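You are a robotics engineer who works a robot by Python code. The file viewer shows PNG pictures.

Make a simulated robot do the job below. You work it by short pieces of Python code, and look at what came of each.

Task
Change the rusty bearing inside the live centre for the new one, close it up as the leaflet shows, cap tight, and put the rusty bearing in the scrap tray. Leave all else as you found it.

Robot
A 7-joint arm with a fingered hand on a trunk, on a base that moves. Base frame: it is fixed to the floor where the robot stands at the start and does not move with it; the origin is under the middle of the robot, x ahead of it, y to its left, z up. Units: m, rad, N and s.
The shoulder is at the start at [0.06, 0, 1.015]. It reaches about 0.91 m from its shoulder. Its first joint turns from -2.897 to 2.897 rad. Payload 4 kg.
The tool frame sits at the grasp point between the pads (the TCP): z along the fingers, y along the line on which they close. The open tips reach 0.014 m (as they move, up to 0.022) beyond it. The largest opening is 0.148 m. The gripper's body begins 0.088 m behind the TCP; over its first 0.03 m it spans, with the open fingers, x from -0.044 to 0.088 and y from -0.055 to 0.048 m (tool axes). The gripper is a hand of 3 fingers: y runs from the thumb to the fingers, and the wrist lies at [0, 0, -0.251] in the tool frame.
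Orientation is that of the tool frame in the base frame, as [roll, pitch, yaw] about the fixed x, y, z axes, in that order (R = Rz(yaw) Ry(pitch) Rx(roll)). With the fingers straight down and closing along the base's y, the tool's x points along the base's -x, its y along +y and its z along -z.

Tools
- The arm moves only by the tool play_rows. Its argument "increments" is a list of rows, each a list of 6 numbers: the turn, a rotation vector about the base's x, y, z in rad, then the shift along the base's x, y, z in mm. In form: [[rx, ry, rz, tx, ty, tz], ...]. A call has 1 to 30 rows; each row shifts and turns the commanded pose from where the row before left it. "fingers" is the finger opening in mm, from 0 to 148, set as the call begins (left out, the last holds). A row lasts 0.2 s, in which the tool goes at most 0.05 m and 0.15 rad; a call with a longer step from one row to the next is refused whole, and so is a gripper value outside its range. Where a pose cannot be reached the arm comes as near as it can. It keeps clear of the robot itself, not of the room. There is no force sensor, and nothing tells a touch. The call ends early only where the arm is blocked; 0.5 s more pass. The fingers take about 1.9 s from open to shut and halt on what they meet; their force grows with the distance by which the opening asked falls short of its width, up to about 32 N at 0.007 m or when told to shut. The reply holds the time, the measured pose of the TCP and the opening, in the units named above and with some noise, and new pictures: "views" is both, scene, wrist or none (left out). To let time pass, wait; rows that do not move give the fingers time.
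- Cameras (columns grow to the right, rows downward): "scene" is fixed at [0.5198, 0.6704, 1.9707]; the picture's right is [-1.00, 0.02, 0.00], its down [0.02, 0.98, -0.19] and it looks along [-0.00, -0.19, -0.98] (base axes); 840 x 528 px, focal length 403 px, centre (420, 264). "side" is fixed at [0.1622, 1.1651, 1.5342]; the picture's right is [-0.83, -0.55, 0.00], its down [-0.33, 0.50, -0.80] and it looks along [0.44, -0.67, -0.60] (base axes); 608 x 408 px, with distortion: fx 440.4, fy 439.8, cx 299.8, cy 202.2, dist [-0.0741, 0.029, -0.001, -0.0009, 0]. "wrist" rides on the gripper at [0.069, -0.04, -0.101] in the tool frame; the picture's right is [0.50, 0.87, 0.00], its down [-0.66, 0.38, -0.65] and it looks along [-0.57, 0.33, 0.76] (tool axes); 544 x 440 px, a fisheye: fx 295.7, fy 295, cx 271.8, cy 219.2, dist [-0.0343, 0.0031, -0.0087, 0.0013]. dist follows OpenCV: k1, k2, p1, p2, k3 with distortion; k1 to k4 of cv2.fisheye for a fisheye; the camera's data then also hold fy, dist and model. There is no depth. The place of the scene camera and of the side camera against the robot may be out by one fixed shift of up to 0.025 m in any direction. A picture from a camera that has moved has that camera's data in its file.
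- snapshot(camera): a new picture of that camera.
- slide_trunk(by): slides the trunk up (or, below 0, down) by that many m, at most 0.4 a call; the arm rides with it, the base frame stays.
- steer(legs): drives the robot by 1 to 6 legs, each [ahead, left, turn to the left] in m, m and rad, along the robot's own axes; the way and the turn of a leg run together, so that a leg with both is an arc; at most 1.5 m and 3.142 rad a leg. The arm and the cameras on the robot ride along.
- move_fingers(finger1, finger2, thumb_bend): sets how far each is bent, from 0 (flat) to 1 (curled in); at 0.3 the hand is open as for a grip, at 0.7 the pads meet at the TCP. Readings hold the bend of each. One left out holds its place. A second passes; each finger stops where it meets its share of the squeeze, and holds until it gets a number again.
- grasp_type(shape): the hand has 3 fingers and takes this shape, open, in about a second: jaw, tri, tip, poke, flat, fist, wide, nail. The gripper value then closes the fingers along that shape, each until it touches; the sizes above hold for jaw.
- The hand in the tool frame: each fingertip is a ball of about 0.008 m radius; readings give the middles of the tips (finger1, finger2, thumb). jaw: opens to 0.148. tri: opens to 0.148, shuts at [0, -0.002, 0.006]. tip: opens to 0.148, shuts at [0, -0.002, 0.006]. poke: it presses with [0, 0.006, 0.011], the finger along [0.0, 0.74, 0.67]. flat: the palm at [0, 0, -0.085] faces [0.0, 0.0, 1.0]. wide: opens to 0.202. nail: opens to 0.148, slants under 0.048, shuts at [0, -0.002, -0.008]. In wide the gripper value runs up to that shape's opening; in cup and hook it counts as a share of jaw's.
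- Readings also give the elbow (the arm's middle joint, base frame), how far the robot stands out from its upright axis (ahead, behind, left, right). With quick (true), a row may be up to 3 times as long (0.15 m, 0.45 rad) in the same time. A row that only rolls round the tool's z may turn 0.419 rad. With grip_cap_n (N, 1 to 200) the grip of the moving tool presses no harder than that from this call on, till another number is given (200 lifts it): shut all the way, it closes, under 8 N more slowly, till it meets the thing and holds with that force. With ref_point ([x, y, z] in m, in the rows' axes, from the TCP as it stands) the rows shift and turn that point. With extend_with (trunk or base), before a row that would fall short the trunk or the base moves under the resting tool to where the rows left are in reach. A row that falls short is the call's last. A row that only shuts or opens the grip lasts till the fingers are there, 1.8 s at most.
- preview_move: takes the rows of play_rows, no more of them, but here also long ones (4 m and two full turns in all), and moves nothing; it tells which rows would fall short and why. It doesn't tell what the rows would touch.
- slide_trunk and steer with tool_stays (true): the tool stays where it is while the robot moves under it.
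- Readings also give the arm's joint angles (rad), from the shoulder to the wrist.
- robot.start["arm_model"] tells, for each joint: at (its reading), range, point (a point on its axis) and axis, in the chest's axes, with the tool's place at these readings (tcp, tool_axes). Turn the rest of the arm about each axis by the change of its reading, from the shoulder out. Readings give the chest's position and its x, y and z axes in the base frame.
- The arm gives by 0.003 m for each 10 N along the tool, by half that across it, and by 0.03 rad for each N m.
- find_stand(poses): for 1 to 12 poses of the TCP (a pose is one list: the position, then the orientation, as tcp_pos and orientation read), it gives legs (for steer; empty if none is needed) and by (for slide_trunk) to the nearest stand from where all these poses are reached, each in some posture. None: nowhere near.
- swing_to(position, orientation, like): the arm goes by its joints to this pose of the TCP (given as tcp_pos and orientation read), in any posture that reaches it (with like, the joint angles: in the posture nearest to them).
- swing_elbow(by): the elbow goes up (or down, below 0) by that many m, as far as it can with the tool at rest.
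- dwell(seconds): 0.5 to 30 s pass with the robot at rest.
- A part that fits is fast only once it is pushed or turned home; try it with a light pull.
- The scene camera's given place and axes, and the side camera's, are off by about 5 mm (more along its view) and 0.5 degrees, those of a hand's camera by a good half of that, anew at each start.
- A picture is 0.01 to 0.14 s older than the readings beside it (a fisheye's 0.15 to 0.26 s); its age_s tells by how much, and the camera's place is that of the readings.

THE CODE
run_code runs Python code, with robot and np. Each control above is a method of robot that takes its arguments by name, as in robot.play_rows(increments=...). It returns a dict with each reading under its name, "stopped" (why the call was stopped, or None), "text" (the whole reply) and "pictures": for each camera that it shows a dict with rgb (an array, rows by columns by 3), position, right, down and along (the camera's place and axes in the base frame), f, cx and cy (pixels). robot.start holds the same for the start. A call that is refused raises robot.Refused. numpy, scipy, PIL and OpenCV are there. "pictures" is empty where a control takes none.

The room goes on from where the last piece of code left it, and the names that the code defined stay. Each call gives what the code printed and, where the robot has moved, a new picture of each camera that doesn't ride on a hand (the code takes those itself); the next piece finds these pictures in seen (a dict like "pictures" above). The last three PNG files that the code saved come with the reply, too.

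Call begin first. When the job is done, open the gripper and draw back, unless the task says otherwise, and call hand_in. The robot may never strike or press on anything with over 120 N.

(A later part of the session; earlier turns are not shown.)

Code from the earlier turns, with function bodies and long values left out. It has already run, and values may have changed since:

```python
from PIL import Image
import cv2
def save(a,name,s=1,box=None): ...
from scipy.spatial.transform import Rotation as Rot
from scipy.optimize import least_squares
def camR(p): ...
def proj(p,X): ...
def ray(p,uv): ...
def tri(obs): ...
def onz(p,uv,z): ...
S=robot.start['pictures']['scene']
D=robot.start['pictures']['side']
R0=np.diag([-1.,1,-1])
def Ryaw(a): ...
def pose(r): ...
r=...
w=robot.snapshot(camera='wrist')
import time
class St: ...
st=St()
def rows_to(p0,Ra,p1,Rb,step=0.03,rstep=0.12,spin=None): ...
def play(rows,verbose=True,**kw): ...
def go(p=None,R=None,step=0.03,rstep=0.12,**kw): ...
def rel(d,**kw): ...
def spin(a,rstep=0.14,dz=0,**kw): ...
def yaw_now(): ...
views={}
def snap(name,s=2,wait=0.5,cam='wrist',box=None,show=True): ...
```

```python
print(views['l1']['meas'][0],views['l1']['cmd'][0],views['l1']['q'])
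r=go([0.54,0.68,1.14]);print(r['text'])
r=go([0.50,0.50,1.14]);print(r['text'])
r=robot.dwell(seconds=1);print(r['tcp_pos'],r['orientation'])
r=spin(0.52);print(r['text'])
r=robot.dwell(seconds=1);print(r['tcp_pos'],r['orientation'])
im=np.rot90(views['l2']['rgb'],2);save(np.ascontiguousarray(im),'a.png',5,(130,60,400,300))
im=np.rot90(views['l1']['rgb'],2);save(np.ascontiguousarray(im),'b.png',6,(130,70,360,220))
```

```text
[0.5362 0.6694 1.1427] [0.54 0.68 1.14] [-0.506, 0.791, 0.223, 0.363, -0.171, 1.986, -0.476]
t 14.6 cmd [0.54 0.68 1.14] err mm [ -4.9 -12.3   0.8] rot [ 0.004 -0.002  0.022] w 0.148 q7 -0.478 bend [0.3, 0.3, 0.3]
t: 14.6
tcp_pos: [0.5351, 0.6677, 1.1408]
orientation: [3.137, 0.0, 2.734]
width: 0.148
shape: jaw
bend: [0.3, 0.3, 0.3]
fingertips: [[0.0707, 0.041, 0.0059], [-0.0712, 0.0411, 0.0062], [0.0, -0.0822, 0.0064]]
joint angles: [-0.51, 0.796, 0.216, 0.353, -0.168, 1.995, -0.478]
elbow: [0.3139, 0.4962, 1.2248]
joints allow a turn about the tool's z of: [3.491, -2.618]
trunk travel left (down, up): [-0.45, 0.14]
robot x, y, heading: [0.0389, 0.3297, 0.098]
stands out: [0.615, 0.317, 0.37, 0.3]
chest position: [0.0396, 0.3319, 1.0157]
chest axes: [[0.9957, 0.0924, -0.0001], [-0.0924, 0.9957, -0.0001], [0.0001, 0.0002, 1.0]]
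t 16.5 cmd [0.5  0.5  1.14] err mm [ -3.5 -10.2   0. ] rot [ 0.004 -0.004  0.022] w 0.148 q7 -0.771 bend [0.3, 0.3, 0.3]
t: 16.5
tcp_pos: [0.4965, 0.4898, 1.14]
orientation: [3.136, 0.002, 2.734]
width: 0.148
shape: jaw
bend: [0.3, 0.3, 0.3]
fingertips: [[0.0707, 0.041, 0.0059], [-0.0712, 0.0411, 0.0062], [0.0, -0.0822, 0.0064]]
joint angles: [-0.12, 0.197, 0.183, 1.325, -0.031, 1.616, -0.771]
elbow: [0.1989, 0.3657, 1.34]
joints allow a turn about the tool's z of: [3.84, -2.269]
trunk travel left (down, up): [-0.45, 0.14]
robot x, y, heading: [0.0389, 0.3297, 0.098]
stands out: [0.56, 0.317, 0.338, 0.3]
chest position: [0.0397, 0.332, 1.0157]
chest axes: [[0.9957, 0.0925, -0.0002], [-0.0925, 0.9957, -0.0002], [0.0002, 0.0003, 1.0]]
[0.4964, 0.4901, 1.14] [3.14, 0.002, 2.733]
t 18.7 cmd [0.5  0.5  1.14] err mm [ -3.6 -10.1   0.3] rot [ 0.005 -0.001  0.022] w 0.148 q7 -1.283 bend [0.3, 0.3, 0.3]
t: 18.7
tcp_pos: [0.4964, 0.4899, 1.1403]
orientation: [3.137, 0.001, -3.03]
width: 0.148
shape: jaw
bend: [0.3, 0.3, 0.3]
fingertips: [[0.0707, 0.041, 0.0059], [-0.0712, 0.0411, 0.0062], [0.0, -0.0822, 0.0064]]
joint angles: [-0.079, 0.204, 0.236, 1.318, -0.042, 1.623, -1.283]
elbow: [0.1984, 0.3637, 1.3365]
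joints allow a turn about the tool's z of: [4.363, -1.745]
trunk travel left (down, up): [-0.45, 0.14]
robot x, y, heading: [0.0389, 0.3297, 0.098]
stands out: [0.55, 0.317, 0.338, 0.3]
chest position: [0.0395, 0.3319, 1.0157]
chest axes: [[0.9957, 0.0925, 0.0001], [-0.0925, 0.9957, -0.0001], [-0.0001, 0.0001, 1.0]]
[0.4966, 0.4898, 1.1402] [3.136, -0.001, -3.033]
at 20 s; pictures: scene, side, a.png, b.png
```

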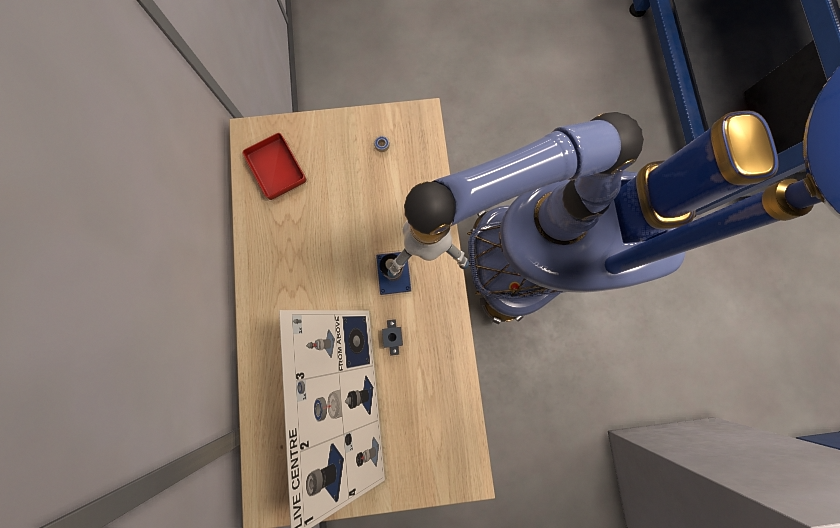

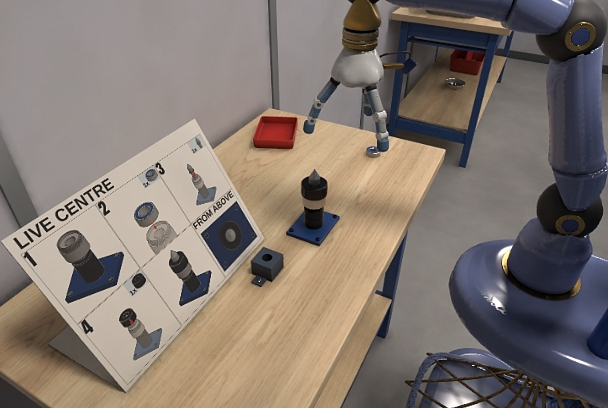

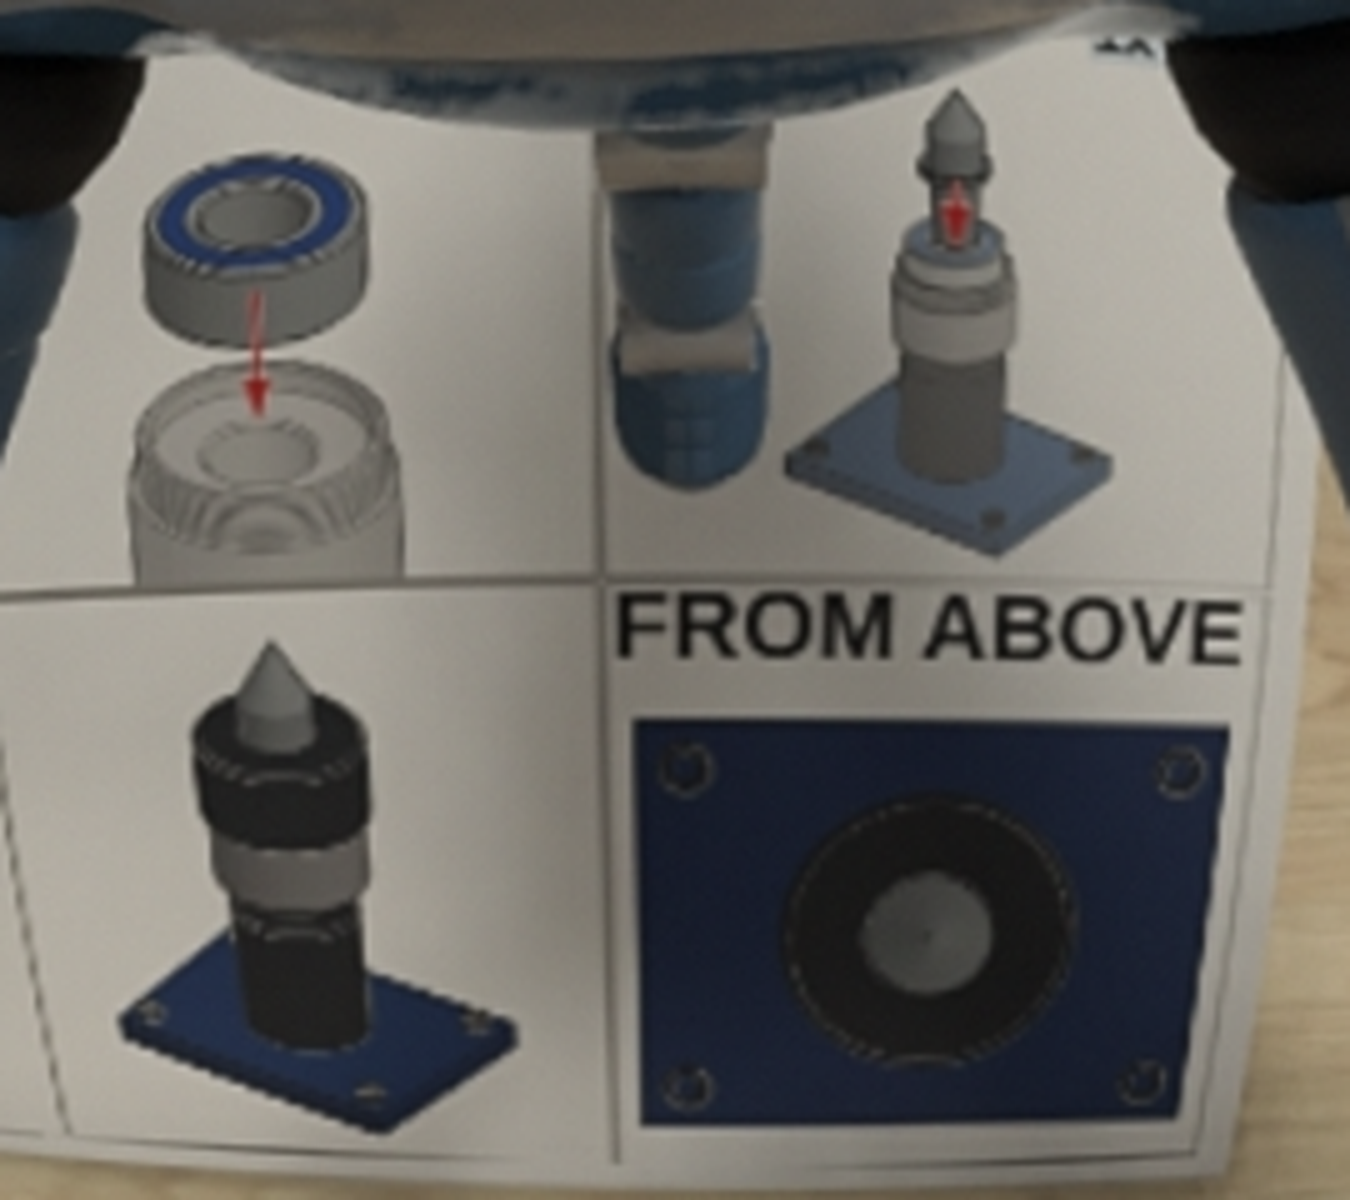

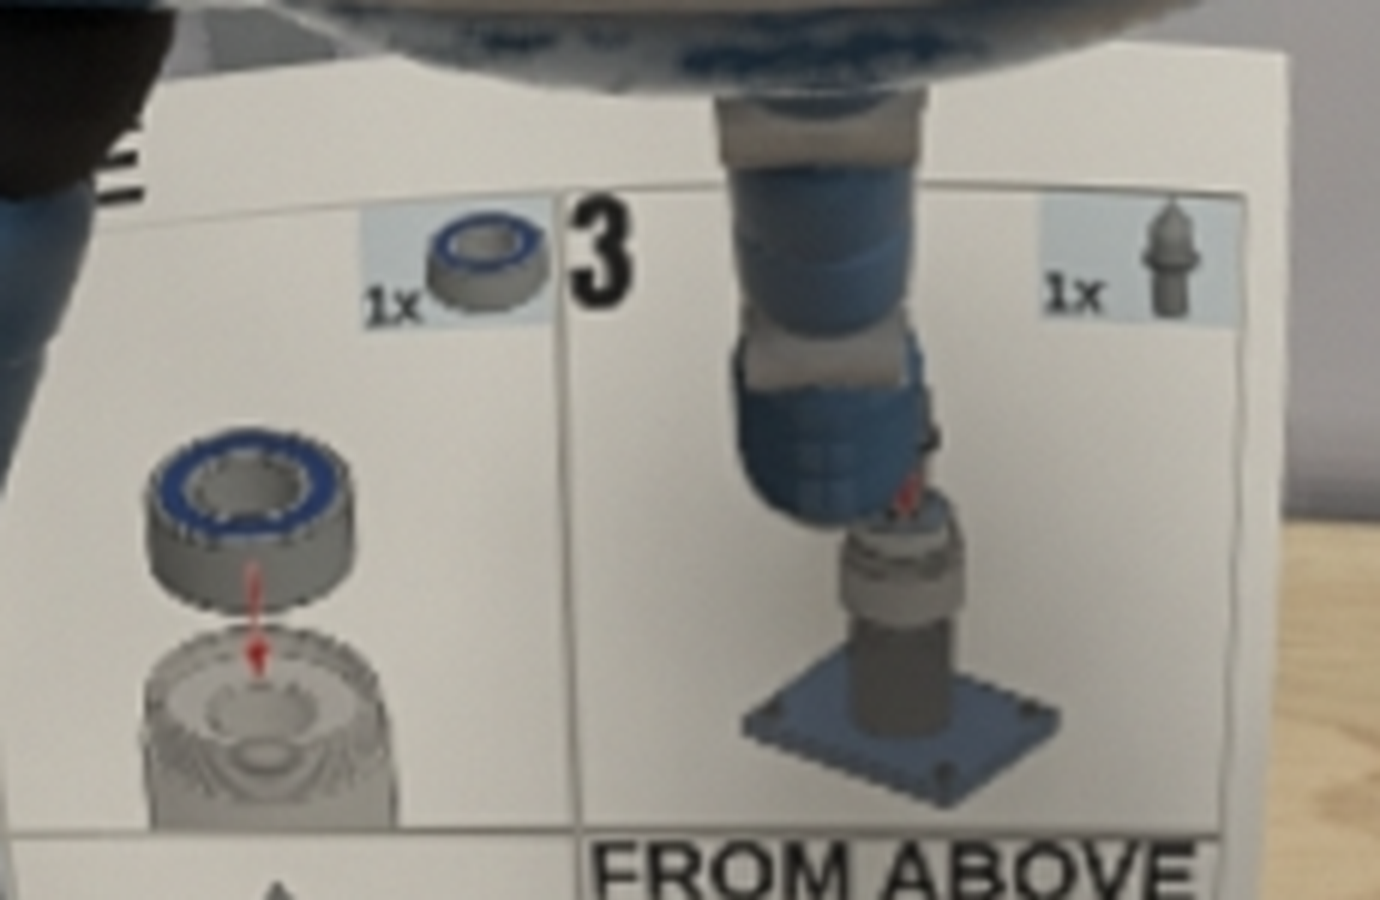

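```python
st.p=st.p+np.array([-3.55,-10.15,0.2])/1000; st.R=Rot.from_rotvec([0.004,-0.002,0.022]).as_matrix()@st.R
STD=('t:','tcp_pos','orientation','width','shape','bend','fingertips','joint angles','elbow','joints allow','trunk travel','robot x','stands out','chest')
_play=play
def play(rows,verbose=True,**kw):
    r=_play(rows,verbose=verbose,**kw)
    for l in r['text'].split('\n'):
        if not l.startswith(STD): print('  >>',l)
    return r
go([0.58,0.475,1.10],Ryaw(0.0))
snap('c0')
for i,a in enumerate([1.0,-2.0,-1.0,-1.0,-0.7]):
    spin(a);snap('c%d'%(i+1),show=False)
    print(yaw_now(),st.r['joint angles'])
def mosaic(names,fn,s=1,box=None,cols=3):
    ims=[Image.fromarray(views[n]['rgb']) for n in names]
    if box: ims=[i.crop(box) for i in ims]
    ims=[i.resize((int(i.width*s),int(i.height*s)),Image.LANCZOS) for i in ims]
    w,h=ims[0].size;rows=(len(ims)+cols-1)//cols
    M=Image.new('RGB',(w*cols,h*rows))
    for k,i in enumerate(ims): M.paste(i,((k%cols)*w,(k//cols)*h))
    M.save(fn)
mosaic(['c%d'%i for i in range(6)],'m.png')
```

```text
t 20.9 cmd [0.58  0.475 1.1  ] err mm [-1.7 -1.9  0.9] rot [0.004 0.002 0.001] w 0.148 q7 -1.244 bend [0.3, 0.3, 0.3]
t 23.3 cmd [0.58  0.475 1.1  ] err mm [-0.1  1.2  1.6] rot [-0.001  0.005 -0.002] w 0.148 q7 -2.189 bend [0.3, 0.3, 0.3]
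1.0 [0.04, 0.463, 0.368, 1.087, -0.161, 1.623, -2.189]
t 27.2 cmd [0.58  0.475 1.1  ] err mm [-0.4 -0.8  0.1] rot [ 0.003  0.    -0.005] w 0.148 q7 -0.283 bend [0.3, 0.3, 0.3]
-1.0 [-0.159, 0.436, 0.037, 1.101, -0.012, 1.602, -0.286]
t 29.7 cmd [0.58  0.475 1.1  ] err mm [-0.4 -1.6  0.3] rot [ 0.001  0.001 -0.007] w 0.148 q7 0.675 bend [0.3, 0.3, 0.3]
-2.0 [-0.26, 0.443, -0.127, 1.093, 0.056, 1.609, 0.674]
t 32.3 cmd [0.58  0.475 1.1  ] err mm [-2.1  0.7  0.1] rot [0.002 0.001 0.   ] w 0.148 q7 1.621 bend [0.3, 0.3, 0.3]
-3.0000000000000004 [-0.358, 0.45, -0.291, 1.098, 0.129, 1.613, 1.618]
t 34.2 cmd [0.58  0.475 1.1  ] err mm [-1.3 -1.3  1.3] rot [ 0.004  0.001 -0.006] w 0.148 q7 2.295 bend [0.3, 0.3, 0.3]
2.583185307179586 [-0.431, 0.464, -0.412, 1.094, 0.183, 1.62, 2.293]
at 35 s; pictures: scene, side, c0.png, m.png
```

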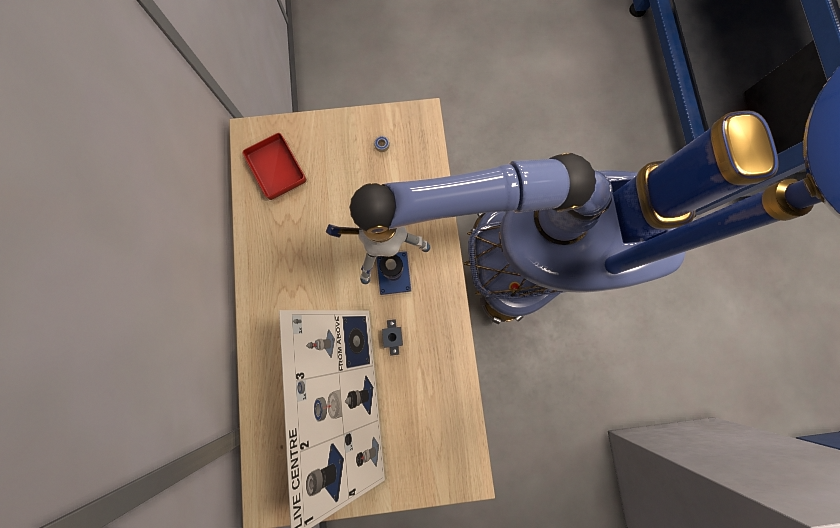

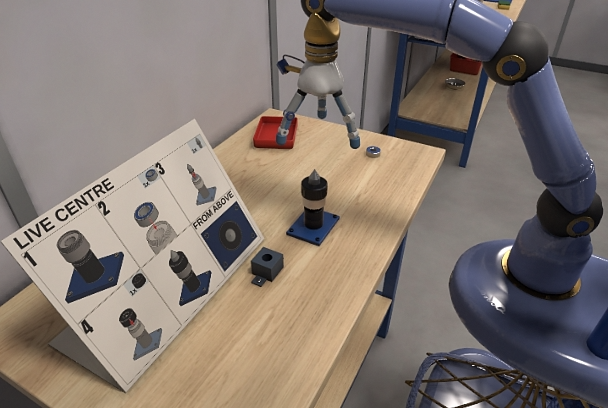

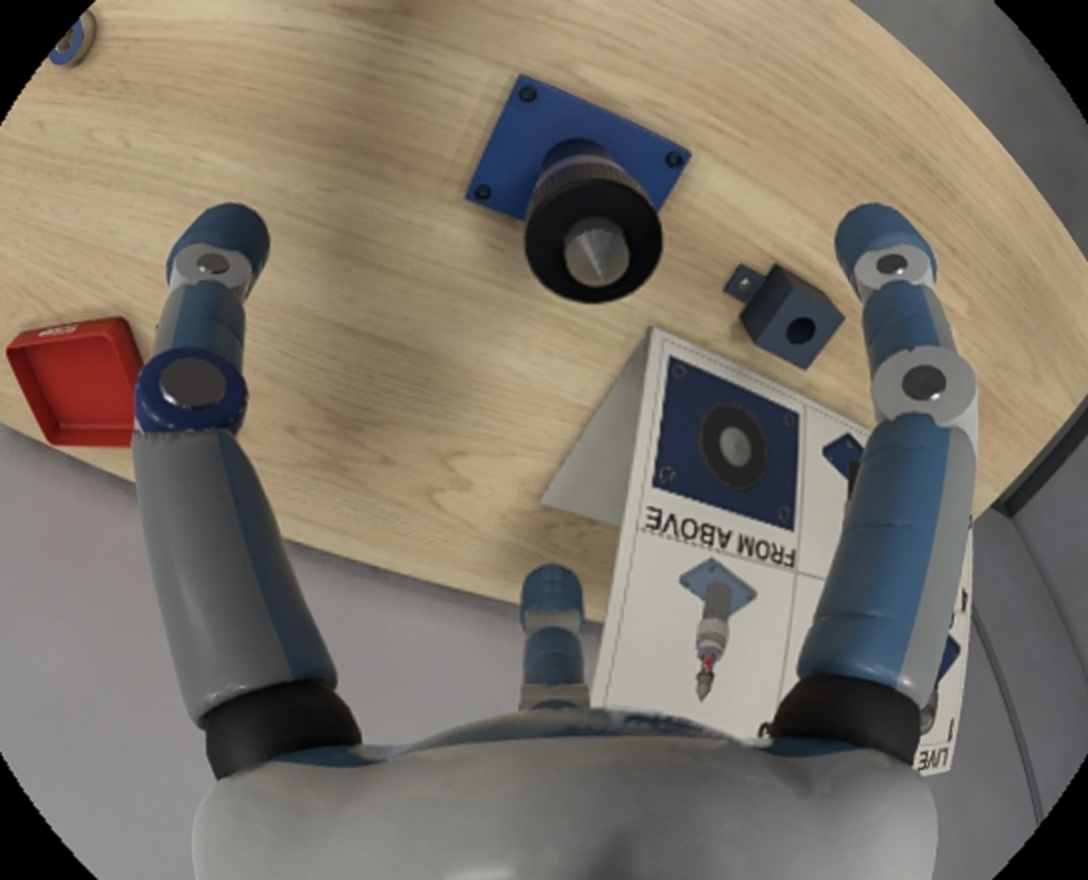

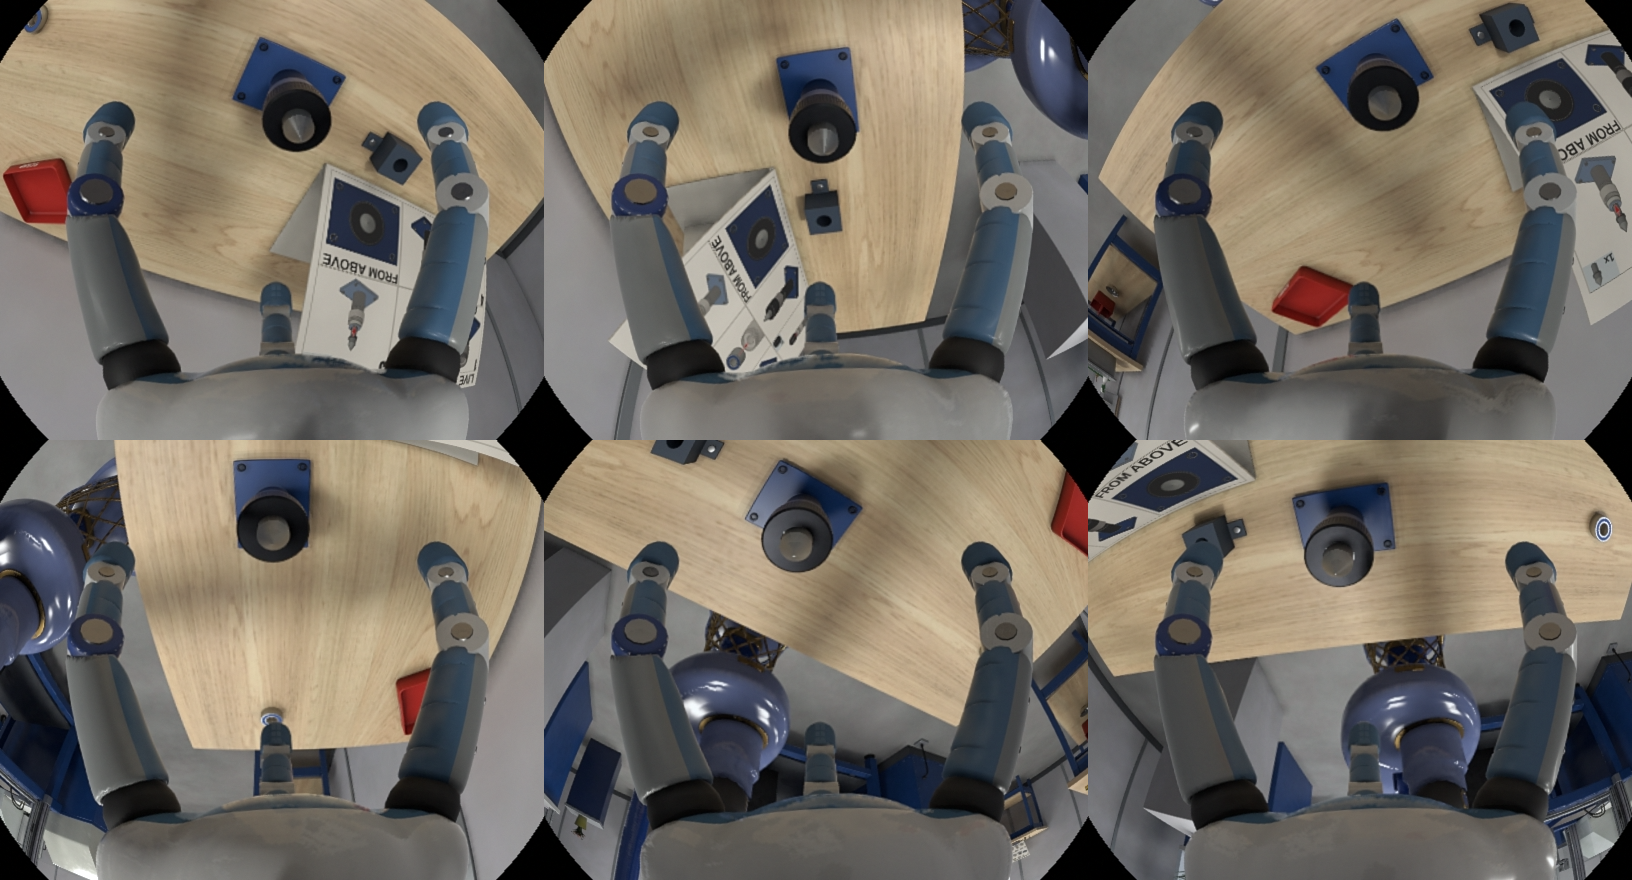

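```python
obs=[(views['c0'],(296.5,120)),(views['c1'],(279,133)),(views['c2'],(295,103)),(views['c3'],(273,93)),(views['c4'],(253,102)),(views['c5'],(251,118))]
print(tri(obs))
print(tri([(views['c0'],(259.7,37.5)),(views['c1'],(233,56)),(views['l1'],(107.5,74.5)),(views['l2'],(52,75))]))
print(tri([(views['c0'],(400.5,165)),(views['l1'],(265,108.5)),(views['l2'],(226,106)),(views['c1'],(279,221))]))
print(tri([(views['c0'],(301,140)),(views['l2'],(9.5,164))]))
```

```text
(array([0.57674256, 0.49154972, 0.98933781]), [array([-4.2,  1.8]), array([-3.3,  1.8]), array([-2.4, -2.2]), array([-3.1, -1.5]), array([-2. ,  0.7]), array([ 0.1, -0.3])])
(array([0.56313098, 0.43957328, 0.86366486]), [array([-8.6, 14.6]), array([51. , -6.7]), array([ 1.1, 11.2]), array([ 0.7, 14.8])])
(array([0.58029405, 0.66709413, 0.89291733]), [array([-0.5,  0.2]), array([ 0.9, -1.5]), array([-1.5, -0.7]), array([-1.3,  0.9])])
(array([0.57945485, 0.49868027, 1.01139469]), [array([-0.3,  0.9]), array([-0.1, -0.8])])
at 35 s; pictures: none, as the robot has not moved
```

```python
go([0.578,0.493,1.045]);snap('d0',show=False)
for i,a in enumerate([1.15,1.15,1.15,1.15]):
    spin(a);snap('d%d'%(i+1),show=False)
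spin(-0.9);rel([0,0,0.04])
go([0.50,0.45,1.06]);snap('e0',show=False)
go([0.46,0.43,0.99]);snap('e1',show=False)
go([0.52,0.27,0.97]);snap('e2',show=False)
go([0.60,0.12,0.96]);snap('e3',show=False)
mosaic(['d%d'%i for i in range(5)]+['e0','e1','e2','e3'],'m.png')
save(views['e1']['rgb'],'a.png',4,(170,100,400,380))
```

```text
t 35.6 cmd [0.578 0.493 1.045] err mm [ 0.  -0.3  0.1] rot [ 0.001 -0.004 -0.005] w 0.148 q7 2.325 bend [0.3, 0.3, 0.3]
t 38.2 cmd [0.578 0.493 1.045] err mm [-0.4 -1.8  1.2] rot [-0.    -0.006  0.   ] w 0.148 q7 1.234 bend [0.3, 0.3, 0.3]
t 40.8 cmd [0.578 0.493 1.045] err mm [ 0.1 -1.9  1.6] rot [ 0.001 -0.     0.   ] w 0.148 q7 0.143 bend [0.3, 0.3, 0.3]
t 43.7 cmd [0.578 0.493 1.045] err mm [-0.7 -2.   1.1] rot [-0.001 -0.001 -0.001] w 0.148 q7 -0.944 bend [0.3, 0.3, 0.3]
t 46.4 cmd [0.578 0.493 1.045] err mm [-0.6 -1.6  1.3] rot [-0.002  0.002 -0.003] w 0.148 q7 -2.03 bend [0.3, 0.3, 0.3]
t 48.7 cmd [0.578 0.493 1.045] err mm [ 0.8 -0.2  2.7] rot [ 0.003 -0.001 -0.002] w 0.148 q7 -1.182 bend [0.3, 0.3, 0.3]
t 49.6 cmd [0.578 0.493 1.085] err mm [ 0.4 -0.8  1.3] rot [ 0.003 -0.001 -0.004] w 0.148 q7 -1.185 bend [0.3, 0.3, 0.3]
t 50.8 cmd [0.5  0.45 1.06] err mm [ 0.2 -0.3  0.5] rot [ 0.005 -0.003 -0.002] w 0.148 q7 -1.262 bend [0.3, 0.3, 0.3]
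t 52.3 cmd [0.46 0.43 0.99] err mm [-1.7 -1.8  2.7] rot [ 0.005 -0.001 -0.004] w 0.148 q7 -1.306 bend [0.3, 0.3, 0.3]
t 54.4 cmd [0.52 0.27 0.97] err mm [-0.8  0.1  0.4] rot [ 0.005 -0.    -0.004] w 0.148 q7 -1.721 bend [0.3, 0.3, 0.3]
t 56.5 cmd [0.6  0.12 0.96] err mm [-1.8 -0.7  2.7] rot [ 0.005 -0.    -0.002] w 0.148 q7 -1.981 bend [0.3, 0.3, 0.3]
at 57 s; pictures: scene, side, m.png, a.png
```

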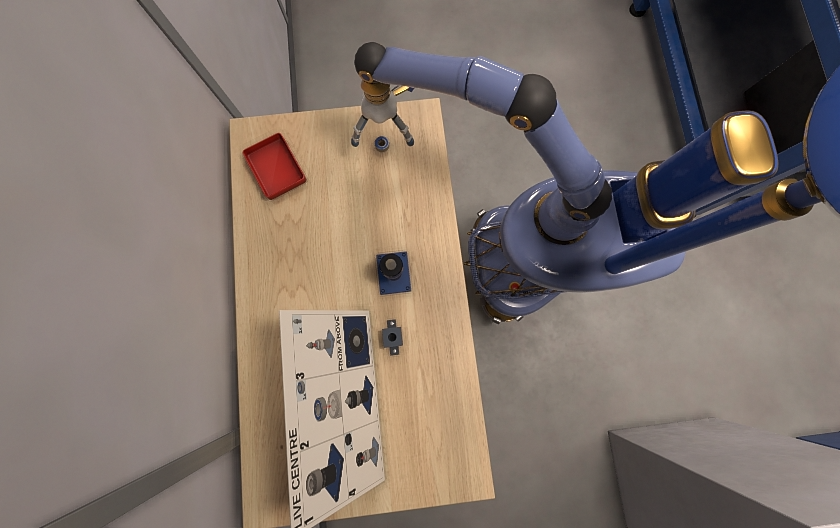

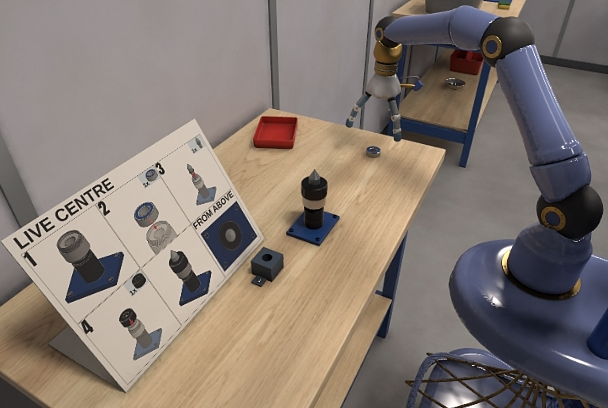

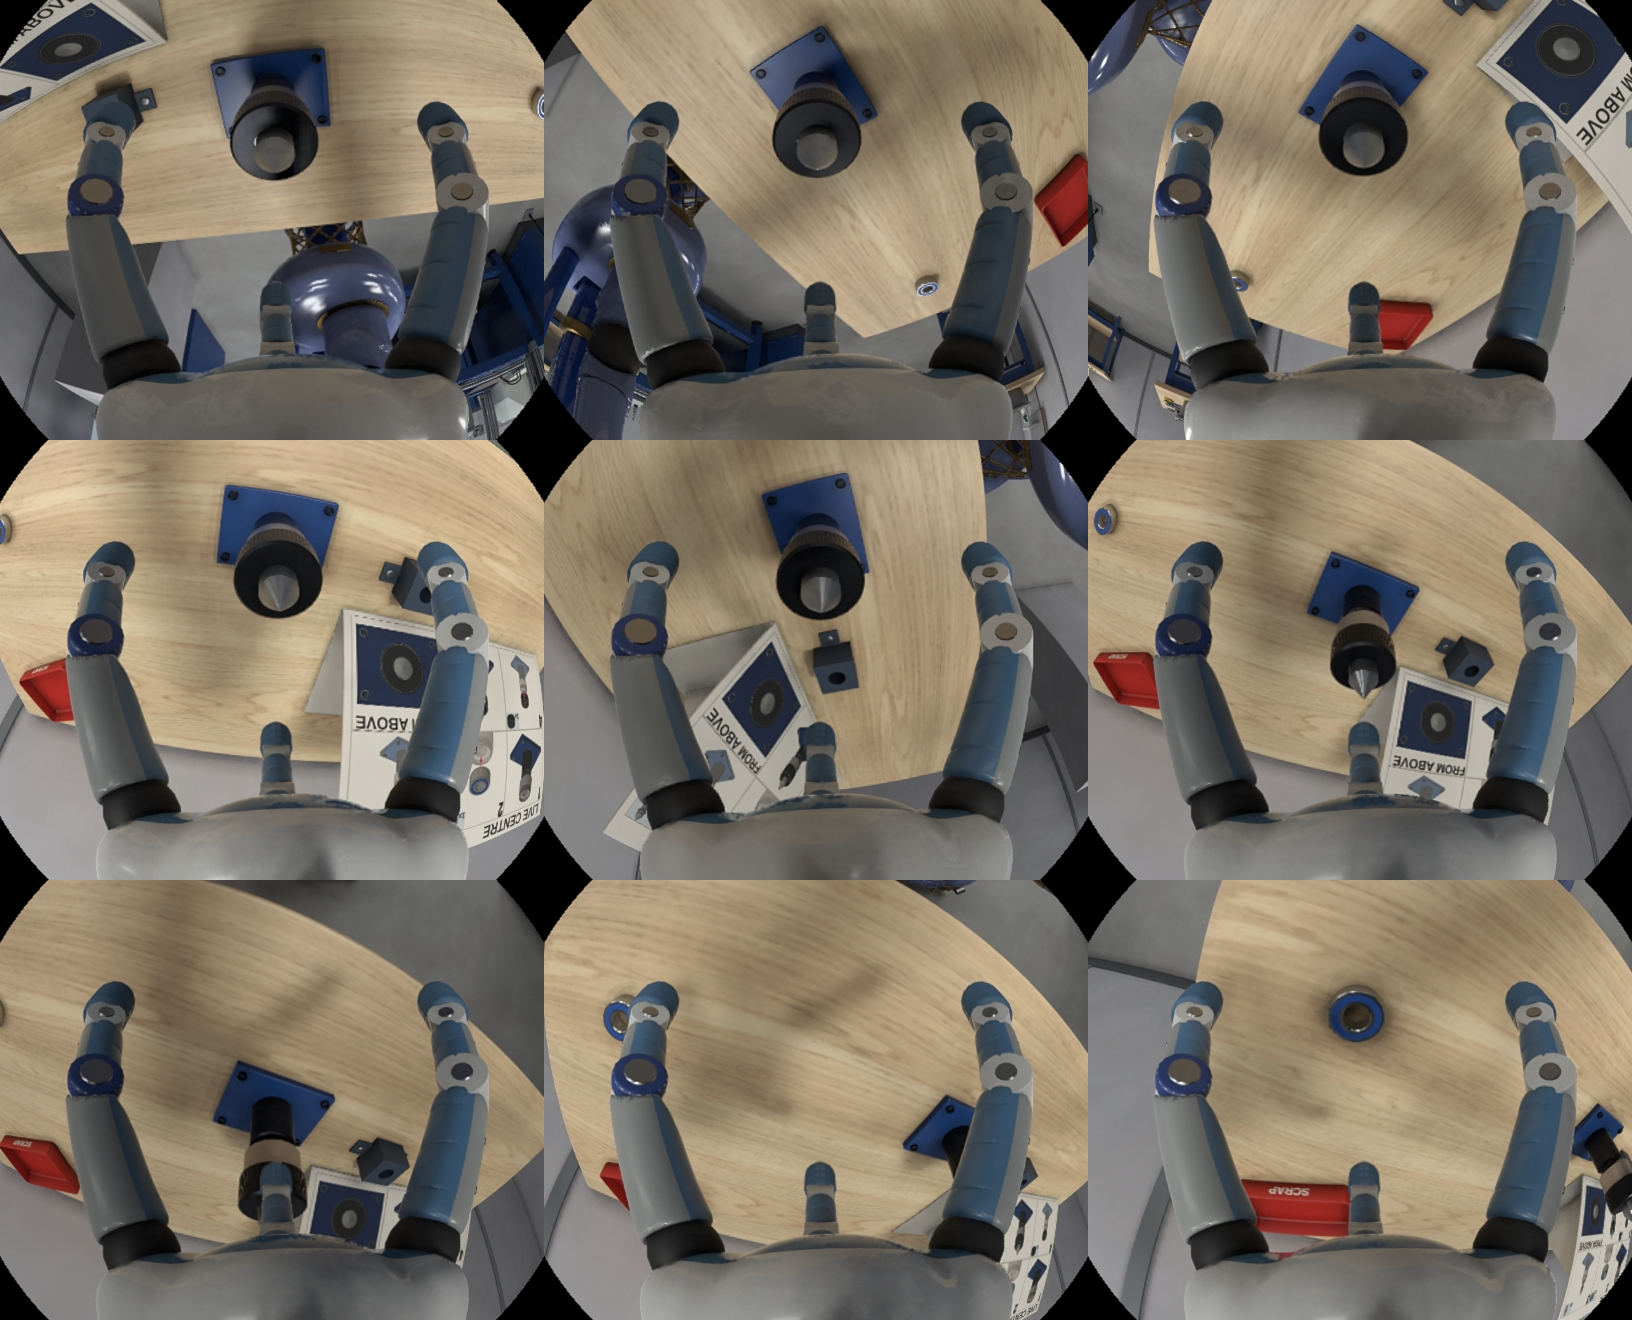

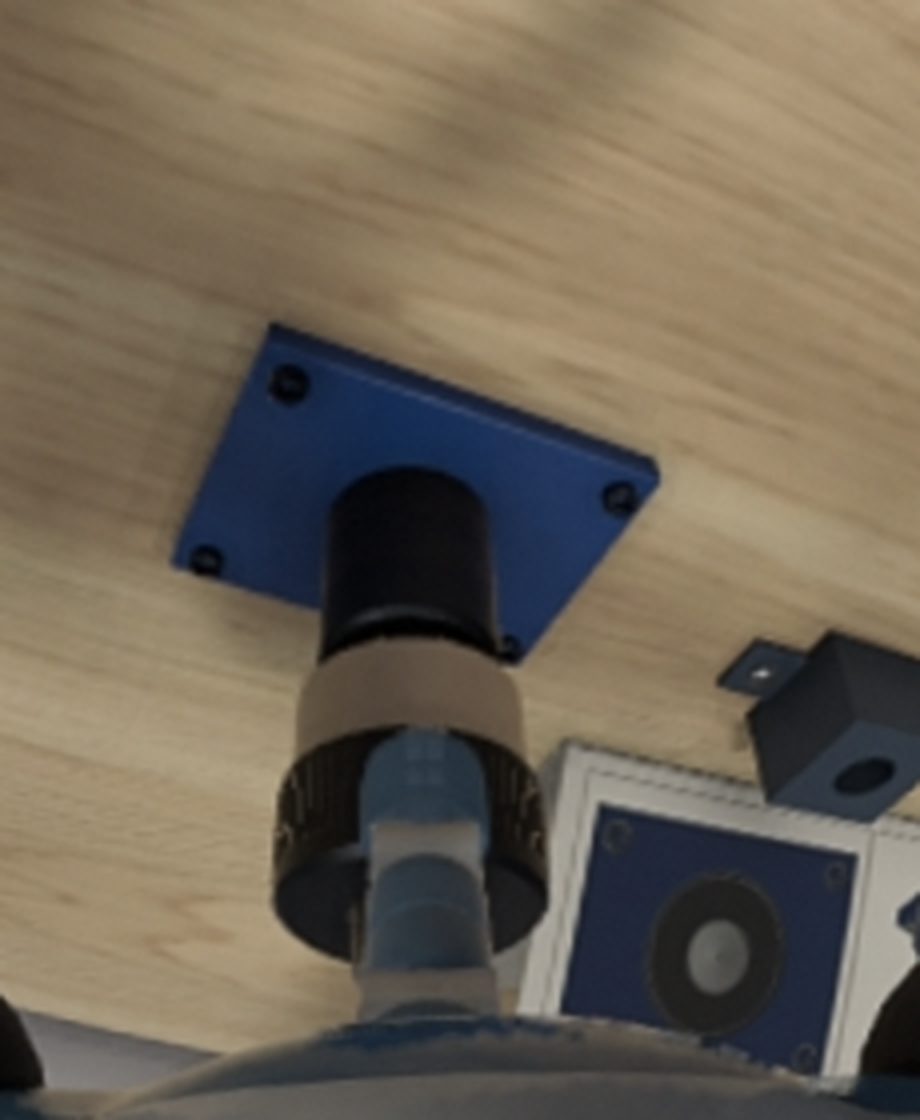

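```python
from scipy import ndimage as ndi
# nominal camera in tool frame
Ts=[];Rs=[]
for n,v in views.items():
    pm,Rm=v['meas'];Ts.append(Rm.T@(v['position']-pm));Rs.append(camR(v)@Rm)
Ts=np.array(Ts);print(Ts.mean(0),Ts.std(0))
camT0=Ts.mean(0);U,_,Vt=np.linalg.svd(np.mean(Rs,0));camR0=U@Vt;print(camR0,np.std(Rs,0).max())
cal={'x':np.zeros(6)}
def camof(v,x=None,dp=None,pz=None):
    x=cal['x'] if x is None else x
    pm,Rm=v.get('best',v['meas']) if pz is None else pz
    if dp is not None: pm=pm+dp[:3];Rm=Rot.from_rotvec(dp[3:]).as_matrix()@Rm
    Rc=Rot.from_rotvec(x[3:6]).as_matrix()@camR0@Rm.T
    q={k:v[k] for k in ('f','fy','cx','cy','dist','model','rgb')}
    q.update(position=pm+Rm@(camT0+x[:3]),right=Rc[0],down=Rc[1],along=Rc[2]);return q
def woodmask(rgb):
    a=rgb.astype(float);m=(a[...,0]>a[...,2]*1.22)&(a[...,0]>105)&(a[...,1]>a[...,0]*0.7)
    return m
# static hand mask
stack=np.array([views[n]['rgb'] for n in views]).astype(float)
hand=np.zeros((440,544),np.uint8)
for poly in [[(60,440),(100,365),(64,200),(80,125),(95,98),(135,95),(138,130),(126,215),(170,340),(185,368),(255,355),(256,280),(295,278),(297,352),(385,365),(398,330),(432,205),(415,110),(435,96),(470,115),(492,190),(490,260),(466,360),(475,440)]]:
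    cv2.fillPoly(hand,[np.array(poly,np.int32)],1)
def rect(q,z,x0,y0,nx,ny,res,img=None):
    gx,gy=np.meshgrid(x0+np.arange(nx)*res,y0+np.arange(ny)*res)
    uv=proj(q,np.stack([gx.ravel(),gy.ravel(),np.full(gx.size,z)],1)).reshape(ny,nx,2).astype(np.float32)
    return cv2.remap(q['rgb'] if img is None else img,uv[...,0],uv[...,1],cv2.INTER_CUBIC,borderValue=0),uv
x0,y0,nx,ny,res=0.38,0.0,500,850,0.001
out=[]
for n in ['c0','c2','d1','d3']:
    a,_=rect(camof(views[n]),0.855,x0,y0,nx,ny,res);out.append(a)
save(np.hstack(out),'a.png',0.9)
```

```text
[ 0.06815242 -0.03956838 -0.10121664] [0.0009887  0.0007694  0.00065425]
[[ 5.00395313e-01  8.65797015e-01  2.44338898e-04]
 [-6.54754619e-01  3.78606046e-01 -6.54181818e-01]
 [-5.66481173e-01  3.27189533e-01  7.56337286e-01]] 0.001585801157502898
at 57 s; pictures: a.png
```

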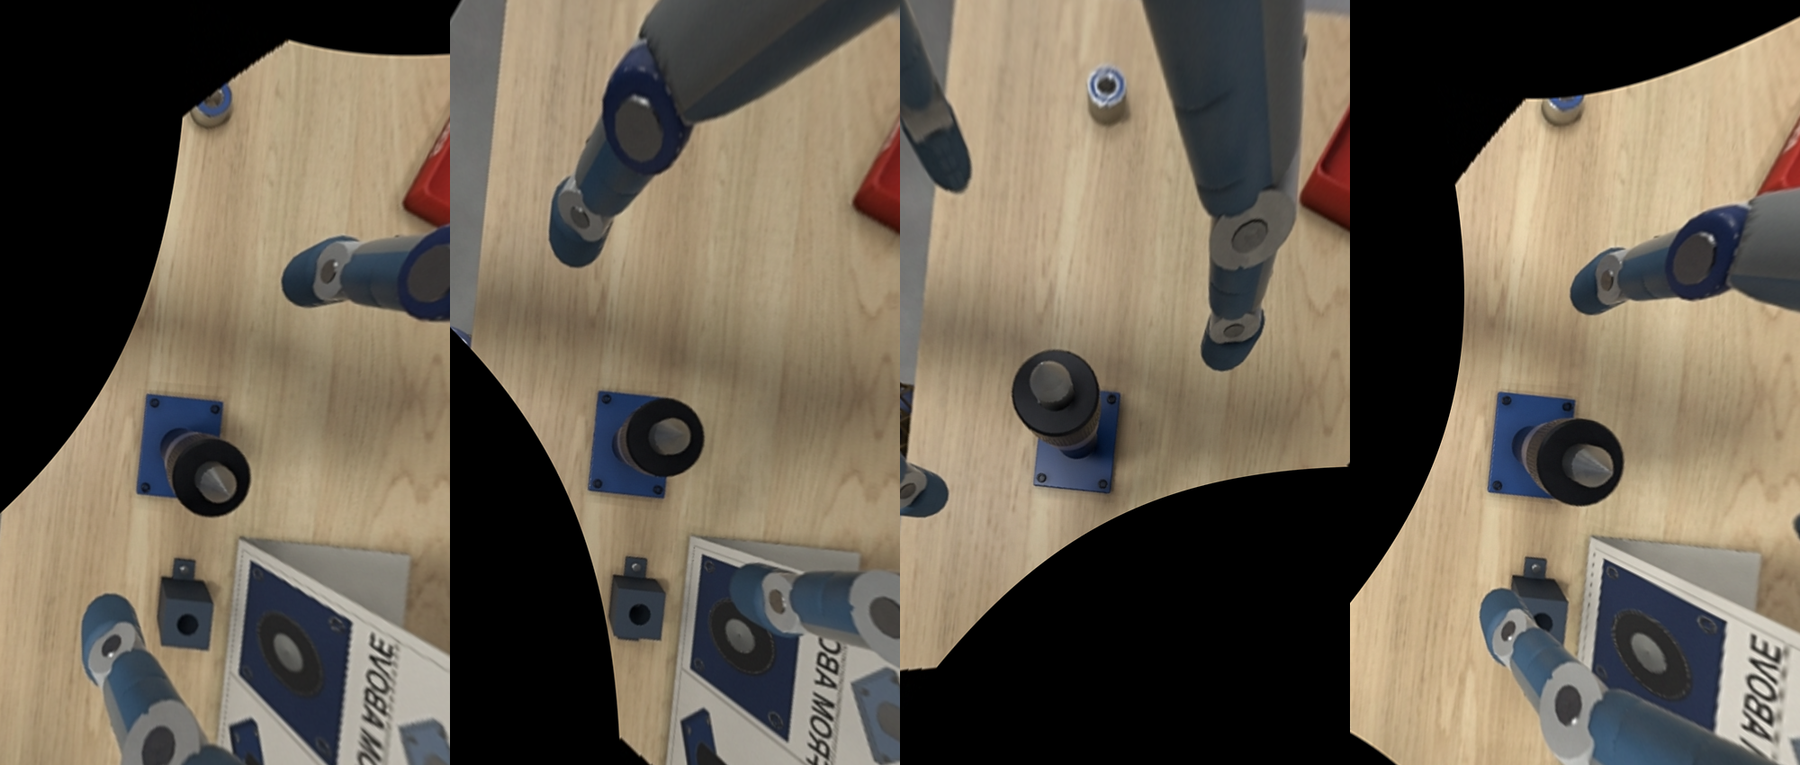

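```python
camT0=np.array([0.0686,-0.0396,-0.1012])
def picpose(v):
    Rc=camR(v);U,_,Vt=np.linalg.svd(Rc);Rc=U@Vt
    Rm=Rc.T@camR0;return v['position']-Rm@camT0,Rm
for v in views.values(): v['pic']=picpose(v);v['best']=v['pic']
def prep(v,z,q=None,handm=None):
    q=camof(v) if q is None else q
    m=(woodmask(cv2.GaussianBlur(v['rgb'],(0,0),1))&((hand if handm is None else handm)==0)).astype(np.uint8)
    m=cv2.erode(m,np.ones((7,7),np.uint8),borderValue=0)
    g=np.log(v['rgb'].astype(np.float32)[...,1:].mean(2)+5)
    a,uv=rect(q,z,x0,y0,nx,ny,res,g);mm=cv2.remap(m,uv[...,0],uv[...,1],cv2.INTER_NEAREST,borderValue=0)
    gx,gy=np.meshgrid(x0+np.arange(nx)*res,y0+np.arange(ny)*res)
    dd=np.hypot(gx-q['position'][0],gy-q['position'][1]);h=q['position'][2]-z
    mm=mm*(dd<1.1*h)
    mf=mm.astype(np.float32)
    lo=cv2.GaussianBlur(a*mf,(0,0),4)/np.maximum(cv2.GaussianBlur(mf,(0,0),4),1e-3)
    return cv2.GaussianBlur((a-lo)*mf,(0,0),0.8),mm,q
def match(A,B,z,h=20,sr=7,stride=24,thr=0.6):
    a,ma,qa=A;b,mb,qb=B;res_=[]
    ia=cv2.erode(ma,np.ones((2*h+1,2*h+1),np.uint8),borderValue=0);ib=cv2.erode(mb,np.ones((2*h+5,2*h+5),np.uint8),borderValue=0)
    for j in range(h+sr,ny-h-sr,stride):
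        for i in range(h+sr,nx-h-sr,stride):
            if not(ia[j,i] and ib[j,i]): continue
            c=cv2.matchTemplate(b[j-h-sr:j+h+sr+1,i-h-sr:i+h+sr+1],a[j-h:j+h+1,i-h:i+h+1],cv2.TM_CCOEFF_NORMED)
            y,x=np.unravel_index(c.argmax(),c.shape)
            if c[y,x]<thr or not(0<x<2*sr and 0<y<2*sr): continue
            g=np.array([c[y,x+1]-c[y,x-1],c[y+1,x]-c[y-1,x]])/2
            H=-np.array([[c[y,x+1]+c[y,x-1]-2*c[y,x],(c[y+1,x+1]+c[y-1,x-1]-c[y+1,x-1]-c[y-1,x+1])/4],[0,c[y+1,x]+c[y-1,x]-2*c[y,x]]]);H[1,0]=H[0,1]
            if np.linalg.eigvalsh(H)[0]<=0.002: continue
            d=np.linalg.solve(H,g)
            if abs(d).max()>1.2: continue
            Xa=[x0+i*res,y0+j*res,z];Xb=[x0+(i+x-sr+d[0])*res,y0+(j+y-sr+d[1])*res,z]
            res_.append((proj(qa,Xa)[0],proj(qb,Xb)[0],np.linalg.cholesky(H/0.15).T))
    return res_
def camrays(v,uvs):
    q=dict(v);q.update(right=[1,0,0],down=[0,1,0],along=[0,0,1]);return np.array([ray(q,u) for u in uvs])
def hit(q,c,z):
    d=c@camR(q);return q['position'][:2]+d[:,:2]*((z-q['position'][2])/d[:,2])[:,None]
names=list(views)
zt=0.855
def build(names,zt,sr=7):
    PR={n:prep(views[n],zt) for n in names};M=[]
    for i,a in enumerate(names):
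        for j,b in enumerate(names):
            if j<=i: continue
            m=match(PR[a],PR[b],zt,sr=sr)
            if len(m)>=4: M.append((i,j,camrays(views[a],[k[0] for k in m]),camrays(views[b],[k[1] for k in m]),np.array([k[2] for k in m])))
    return M
def BA(names,M,src,sp=0.0006,sr_=0.002,z0=0.855):
    def f(x):
        qs=[camof(views[n],x[:6],x[7+6*k:13+6*k],views[n][src]) for k,n in enumerate(names)]
        rr=[]
        for i,j,ca,cb,L in M:
            e=(hit(qs[i],ca,x[6])-hit(qs[j],cb,x[6]))*1000
            e=np.einsum('nij,nj->ni',L,e).ravel()/0.4
            rr.append(e/np.sqrt(np.sqrt(1+e*e))*0.5)
        d=x[7:].reshape(-1,6)
        return np.concatenate(rr+[(d[:,:3]/sp).ravel(),(d[:,3:]/sr_).ravel(),x[:3]/0.003,x[3:6]/0.006])
    xx=np.zeros(7+6*len(names));xx[6]=z0
    s=least_squares(f,xx,x_scale=1e-3);return s
t=time.time();M=build(names,zt);print(len(M),sum(len(m[2]) for m in M),time.time()-t)
s=BA(names,M,'pic');print(s.cost,np.round(s.x[:7],4),time.time()-t)
print(np.round(s.x[7:].reshape(-1,6)*1000,1))
```

```text
121 4209 16.09270715713501
100.96397601134169 [ 2.300e-03 -3.600e-03 -1.000e-04  2.800e-03  0.000e+00 -4.700e-03
  8.536e-01] 23.864505767822266
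[[-0.6 -0.   0.1  1.2  1.4 -1.7]
 [ 0.9 -0.8  0.8 -2.5 -1.7 -0. ]
 [ 0.5 -0.6 -0.9 -1.2  1.2 -0.1]
 [ 0.4 -0.2  0.4  1.   0.4  0.6]
 [-0.4  0.7  1.5 -0.2 -0.2 -1.4]
 [-0.2  0.5  1.   1.5 -0.   0.3]
 [ 0.2  0.1  0.8  0.8 -0.1  0.6]
 [-0.3 -0.9 -1.2 -1.5  1.1 -0.3]
 [ 0.2  0.2 -0.5  0.4  0.9 -0.8]
 [-0.2 -0.6 -0.5  1.3 -1.1  1.4]
 [-0.3 -0.3 -0.2  0.   0.3  1.7]
 [-0.1  0.5  0.2 -0.2 -2.1  0.1]
 [ 0.4  0.3 -0.7  0.5 -0.5  2.4]
 [-1.2 -0.9  0.6 -1.3 -0.2 -1. ]
 [-0.2  1.3 -0.   1.9  0.5 -1.1]
 [ 0.7  0.5 -0.5  1.6  0.4 -0.4]
 [ 0.3  0.1 -0.8 -0.4  0.2 -0.5]]
at 57 s; pictures: none, as the robot has not moved
```

```python
cal['x']=s.x[:6].copy();zt=s.x[6]
def apply(names,s,src):
    for k,n in enumerate(names):
        d=s.x[7+6*k:13+6*k];pm,Rm=views[n][src];views[n]['best']=(pm+d[:3],Rot.from_rotvec(d[3:]).as_matrix()@Rm)
apply(names,s,'pic')
M=build(names,zt,sr=4);print(len(M),sum(len(m[2]) for m in M))
for v in views.values():
    a,b=v['pic'],v['meas'];v['avg']=((a[0]+b[0])/2,Rot.from_matrix([a[1],b[1]]).mean().as_matrix())
np.set_printoptions(suppress=True,linewidth=150)
for src in ('pic','meas','avg'):
    s=BA(names,M,src,z0=zt);d=s.x[7:].reshape(-1,6)*1000
    print(src,round(s.cost,1),np.round(s.x[:7]*1000,2),np.round(d.std(0),2))
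cal['x']=s.x[:6].copy();zt=s.x[6];apply(names,s,'avg')
for n in names:
    v=views[n];b=v['best']
    print(n,*[np.round(np.r_[(v[k][0]-b[0]),Rot.from_matrix(v[k][1]@b[1].T).as_rotvec()]*1000,1) for k in ('cmd','meas','pic')])
```

```text
123 4551
pic 97.6 [  2.35  -3.58  -0.13   2.83   0.06  -4.72 853.62] [0.5  0.62 0.75 1.21 0.94 1.1 ]
meas 92.9 [  2.08  -3.56  -0.09   3.02   0.31  -5.36 853.37] [0.34 0.79 0.57 1.06 0.89 0.94]
avg 83.1 [  2.22  -3.57  -0.15   2.92   0.19  -5.04 853.53] [0.35 0.54 0.6  0.9  0.76 0.81]
l1 [  3.7  11.7  -2.   -6.7   4.6 -21.6] [-0.1  1.1  0.7 -0.2  0.5 -1.2] [ 0.8 -0.1 -0.2 -1.4 -1.5  1.6]
l2 [  4.6  11.2  -1.6  -3.    2.7 -21.1] [-0.5  0.3 -0.5  3.   0.   1.3] [-0.6  0.9 -1.1  1.6  2.  -0.2]
c0 [ 0.7  1.3 -0.6 -3.3 -1.1  0.7] [-1.  -0.5  0.4  0.2 -1.1  1.3] [-0.2  0.6  0.9  1.1 -1.   0.1]
c1 [ 0.3  1.  -1.7  1.3 -4.7  4.5] [ 0.2  1.9 -0.1 -1.2 -1.2  0.1] [-0.4  0.  -0.4 -0.3 -0.6 -0.7]
c2 [ 0.5  1.7 -1.1 -3.7  0.3  2.9] [ 0.1  0.9 -1.  -2.  -0.5  1.3] [ 0.6 -1.2 -1.4  0.9  0.2  1.8]
c3 [ 0.3  1.4 -1.  -2.1 -0.9  4.7] [-0.1 -0.3 -0.6 -1.4  0.5 -0.9] [ 0.2 -0.8 -1.1 -1.7 -0.1 -0.3]
c4 [ 1.1  1.7 -1.1 -3.5 -1.8 -1.6] [ 0.1  1.1 -0.6  0.7  0.9  0.8] [-0.3 -0.3 -0.8 -0.9  0.1 -0.6]
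c5 [ 0.6  0.6 -1.1 -1.8 -3.4  5.2] [ 0.4  0.4  0.2 -1.2 -1.4  0.6] [ 0.1  0.8  1.3  1.6 -1.3  0.2]
d0 [ 0.5  0.  -0.6 -0.1  2.5  4.3] [ 0.5 -0.4 -0.3  1.3 -2.  -0.3] [-0.3 -0.1  0.6 -0.7 -1.1  0.9]
d1 [ 0.7  1.2 -0.9 -0.9  4.8  1.3] [ 0.3 -0.7  0.3 -1.1 -1.3 -0.4] [ 0.2  0.5  0.5 -1.7  1.3 -1.4]
d2 [-0.1  1.2 -1.6 -1.5  0.3  1.7] [-0.1 -0.6 -0.1 -0.4 -0.1 -1.9] [ 0.5  0.1  0.3 -0.3 -0.2 -1.8]
d3 [ 0.6  0.9 -0.9 -0.9  0.9  3.9] [-0.  -1.1  0.2 -1.8  0.1  1.3] [ 0.4 -0.6 -0.2  0.2  2.2 -0.2]
d4 [ 0.6  0.4 -1.2 -0.7 -1.7  3.7] [-0.1 -1.   0.2 -1.3  0.8 -0.7] [-0.2 -0.3  0.8 -0.2  0.6 -2.5]
e0 [-0.3  0.4 -1.3 -1.9  1.7  3.3] [ 0.   0.2 -0.5  0.6  0.7 -0.3] [ 1.5  0.9 -0.6  1.2  0.4  0.9]
e1 [ 0.4  1.1 -1.  -2.5  1.2  3.1] [-1.3 -0.4  1.3  0.1  0.2 -0.5] [ 0.5 -1.5  0.  -1.5 -0.6  1.3]
e2 [ 0.4  0.2 -0.9 -1.8  0.6  3.6] [-0.4  0.7 -0.3  0.8 -0.4 -0. ] [-0.4 -0.6  0.6 -1.7 -0.1  0.5]
e3 [ 1.3  0.7 -2.  -2.1  0.1  3.4] [-0.3 -0.2  0.5  0.5 -0.9 -0.2] [ 0.1 -0.   0.9  0.2 -0.1  0.7]
at 57 s; pictures: none, as the robot has not moved
```

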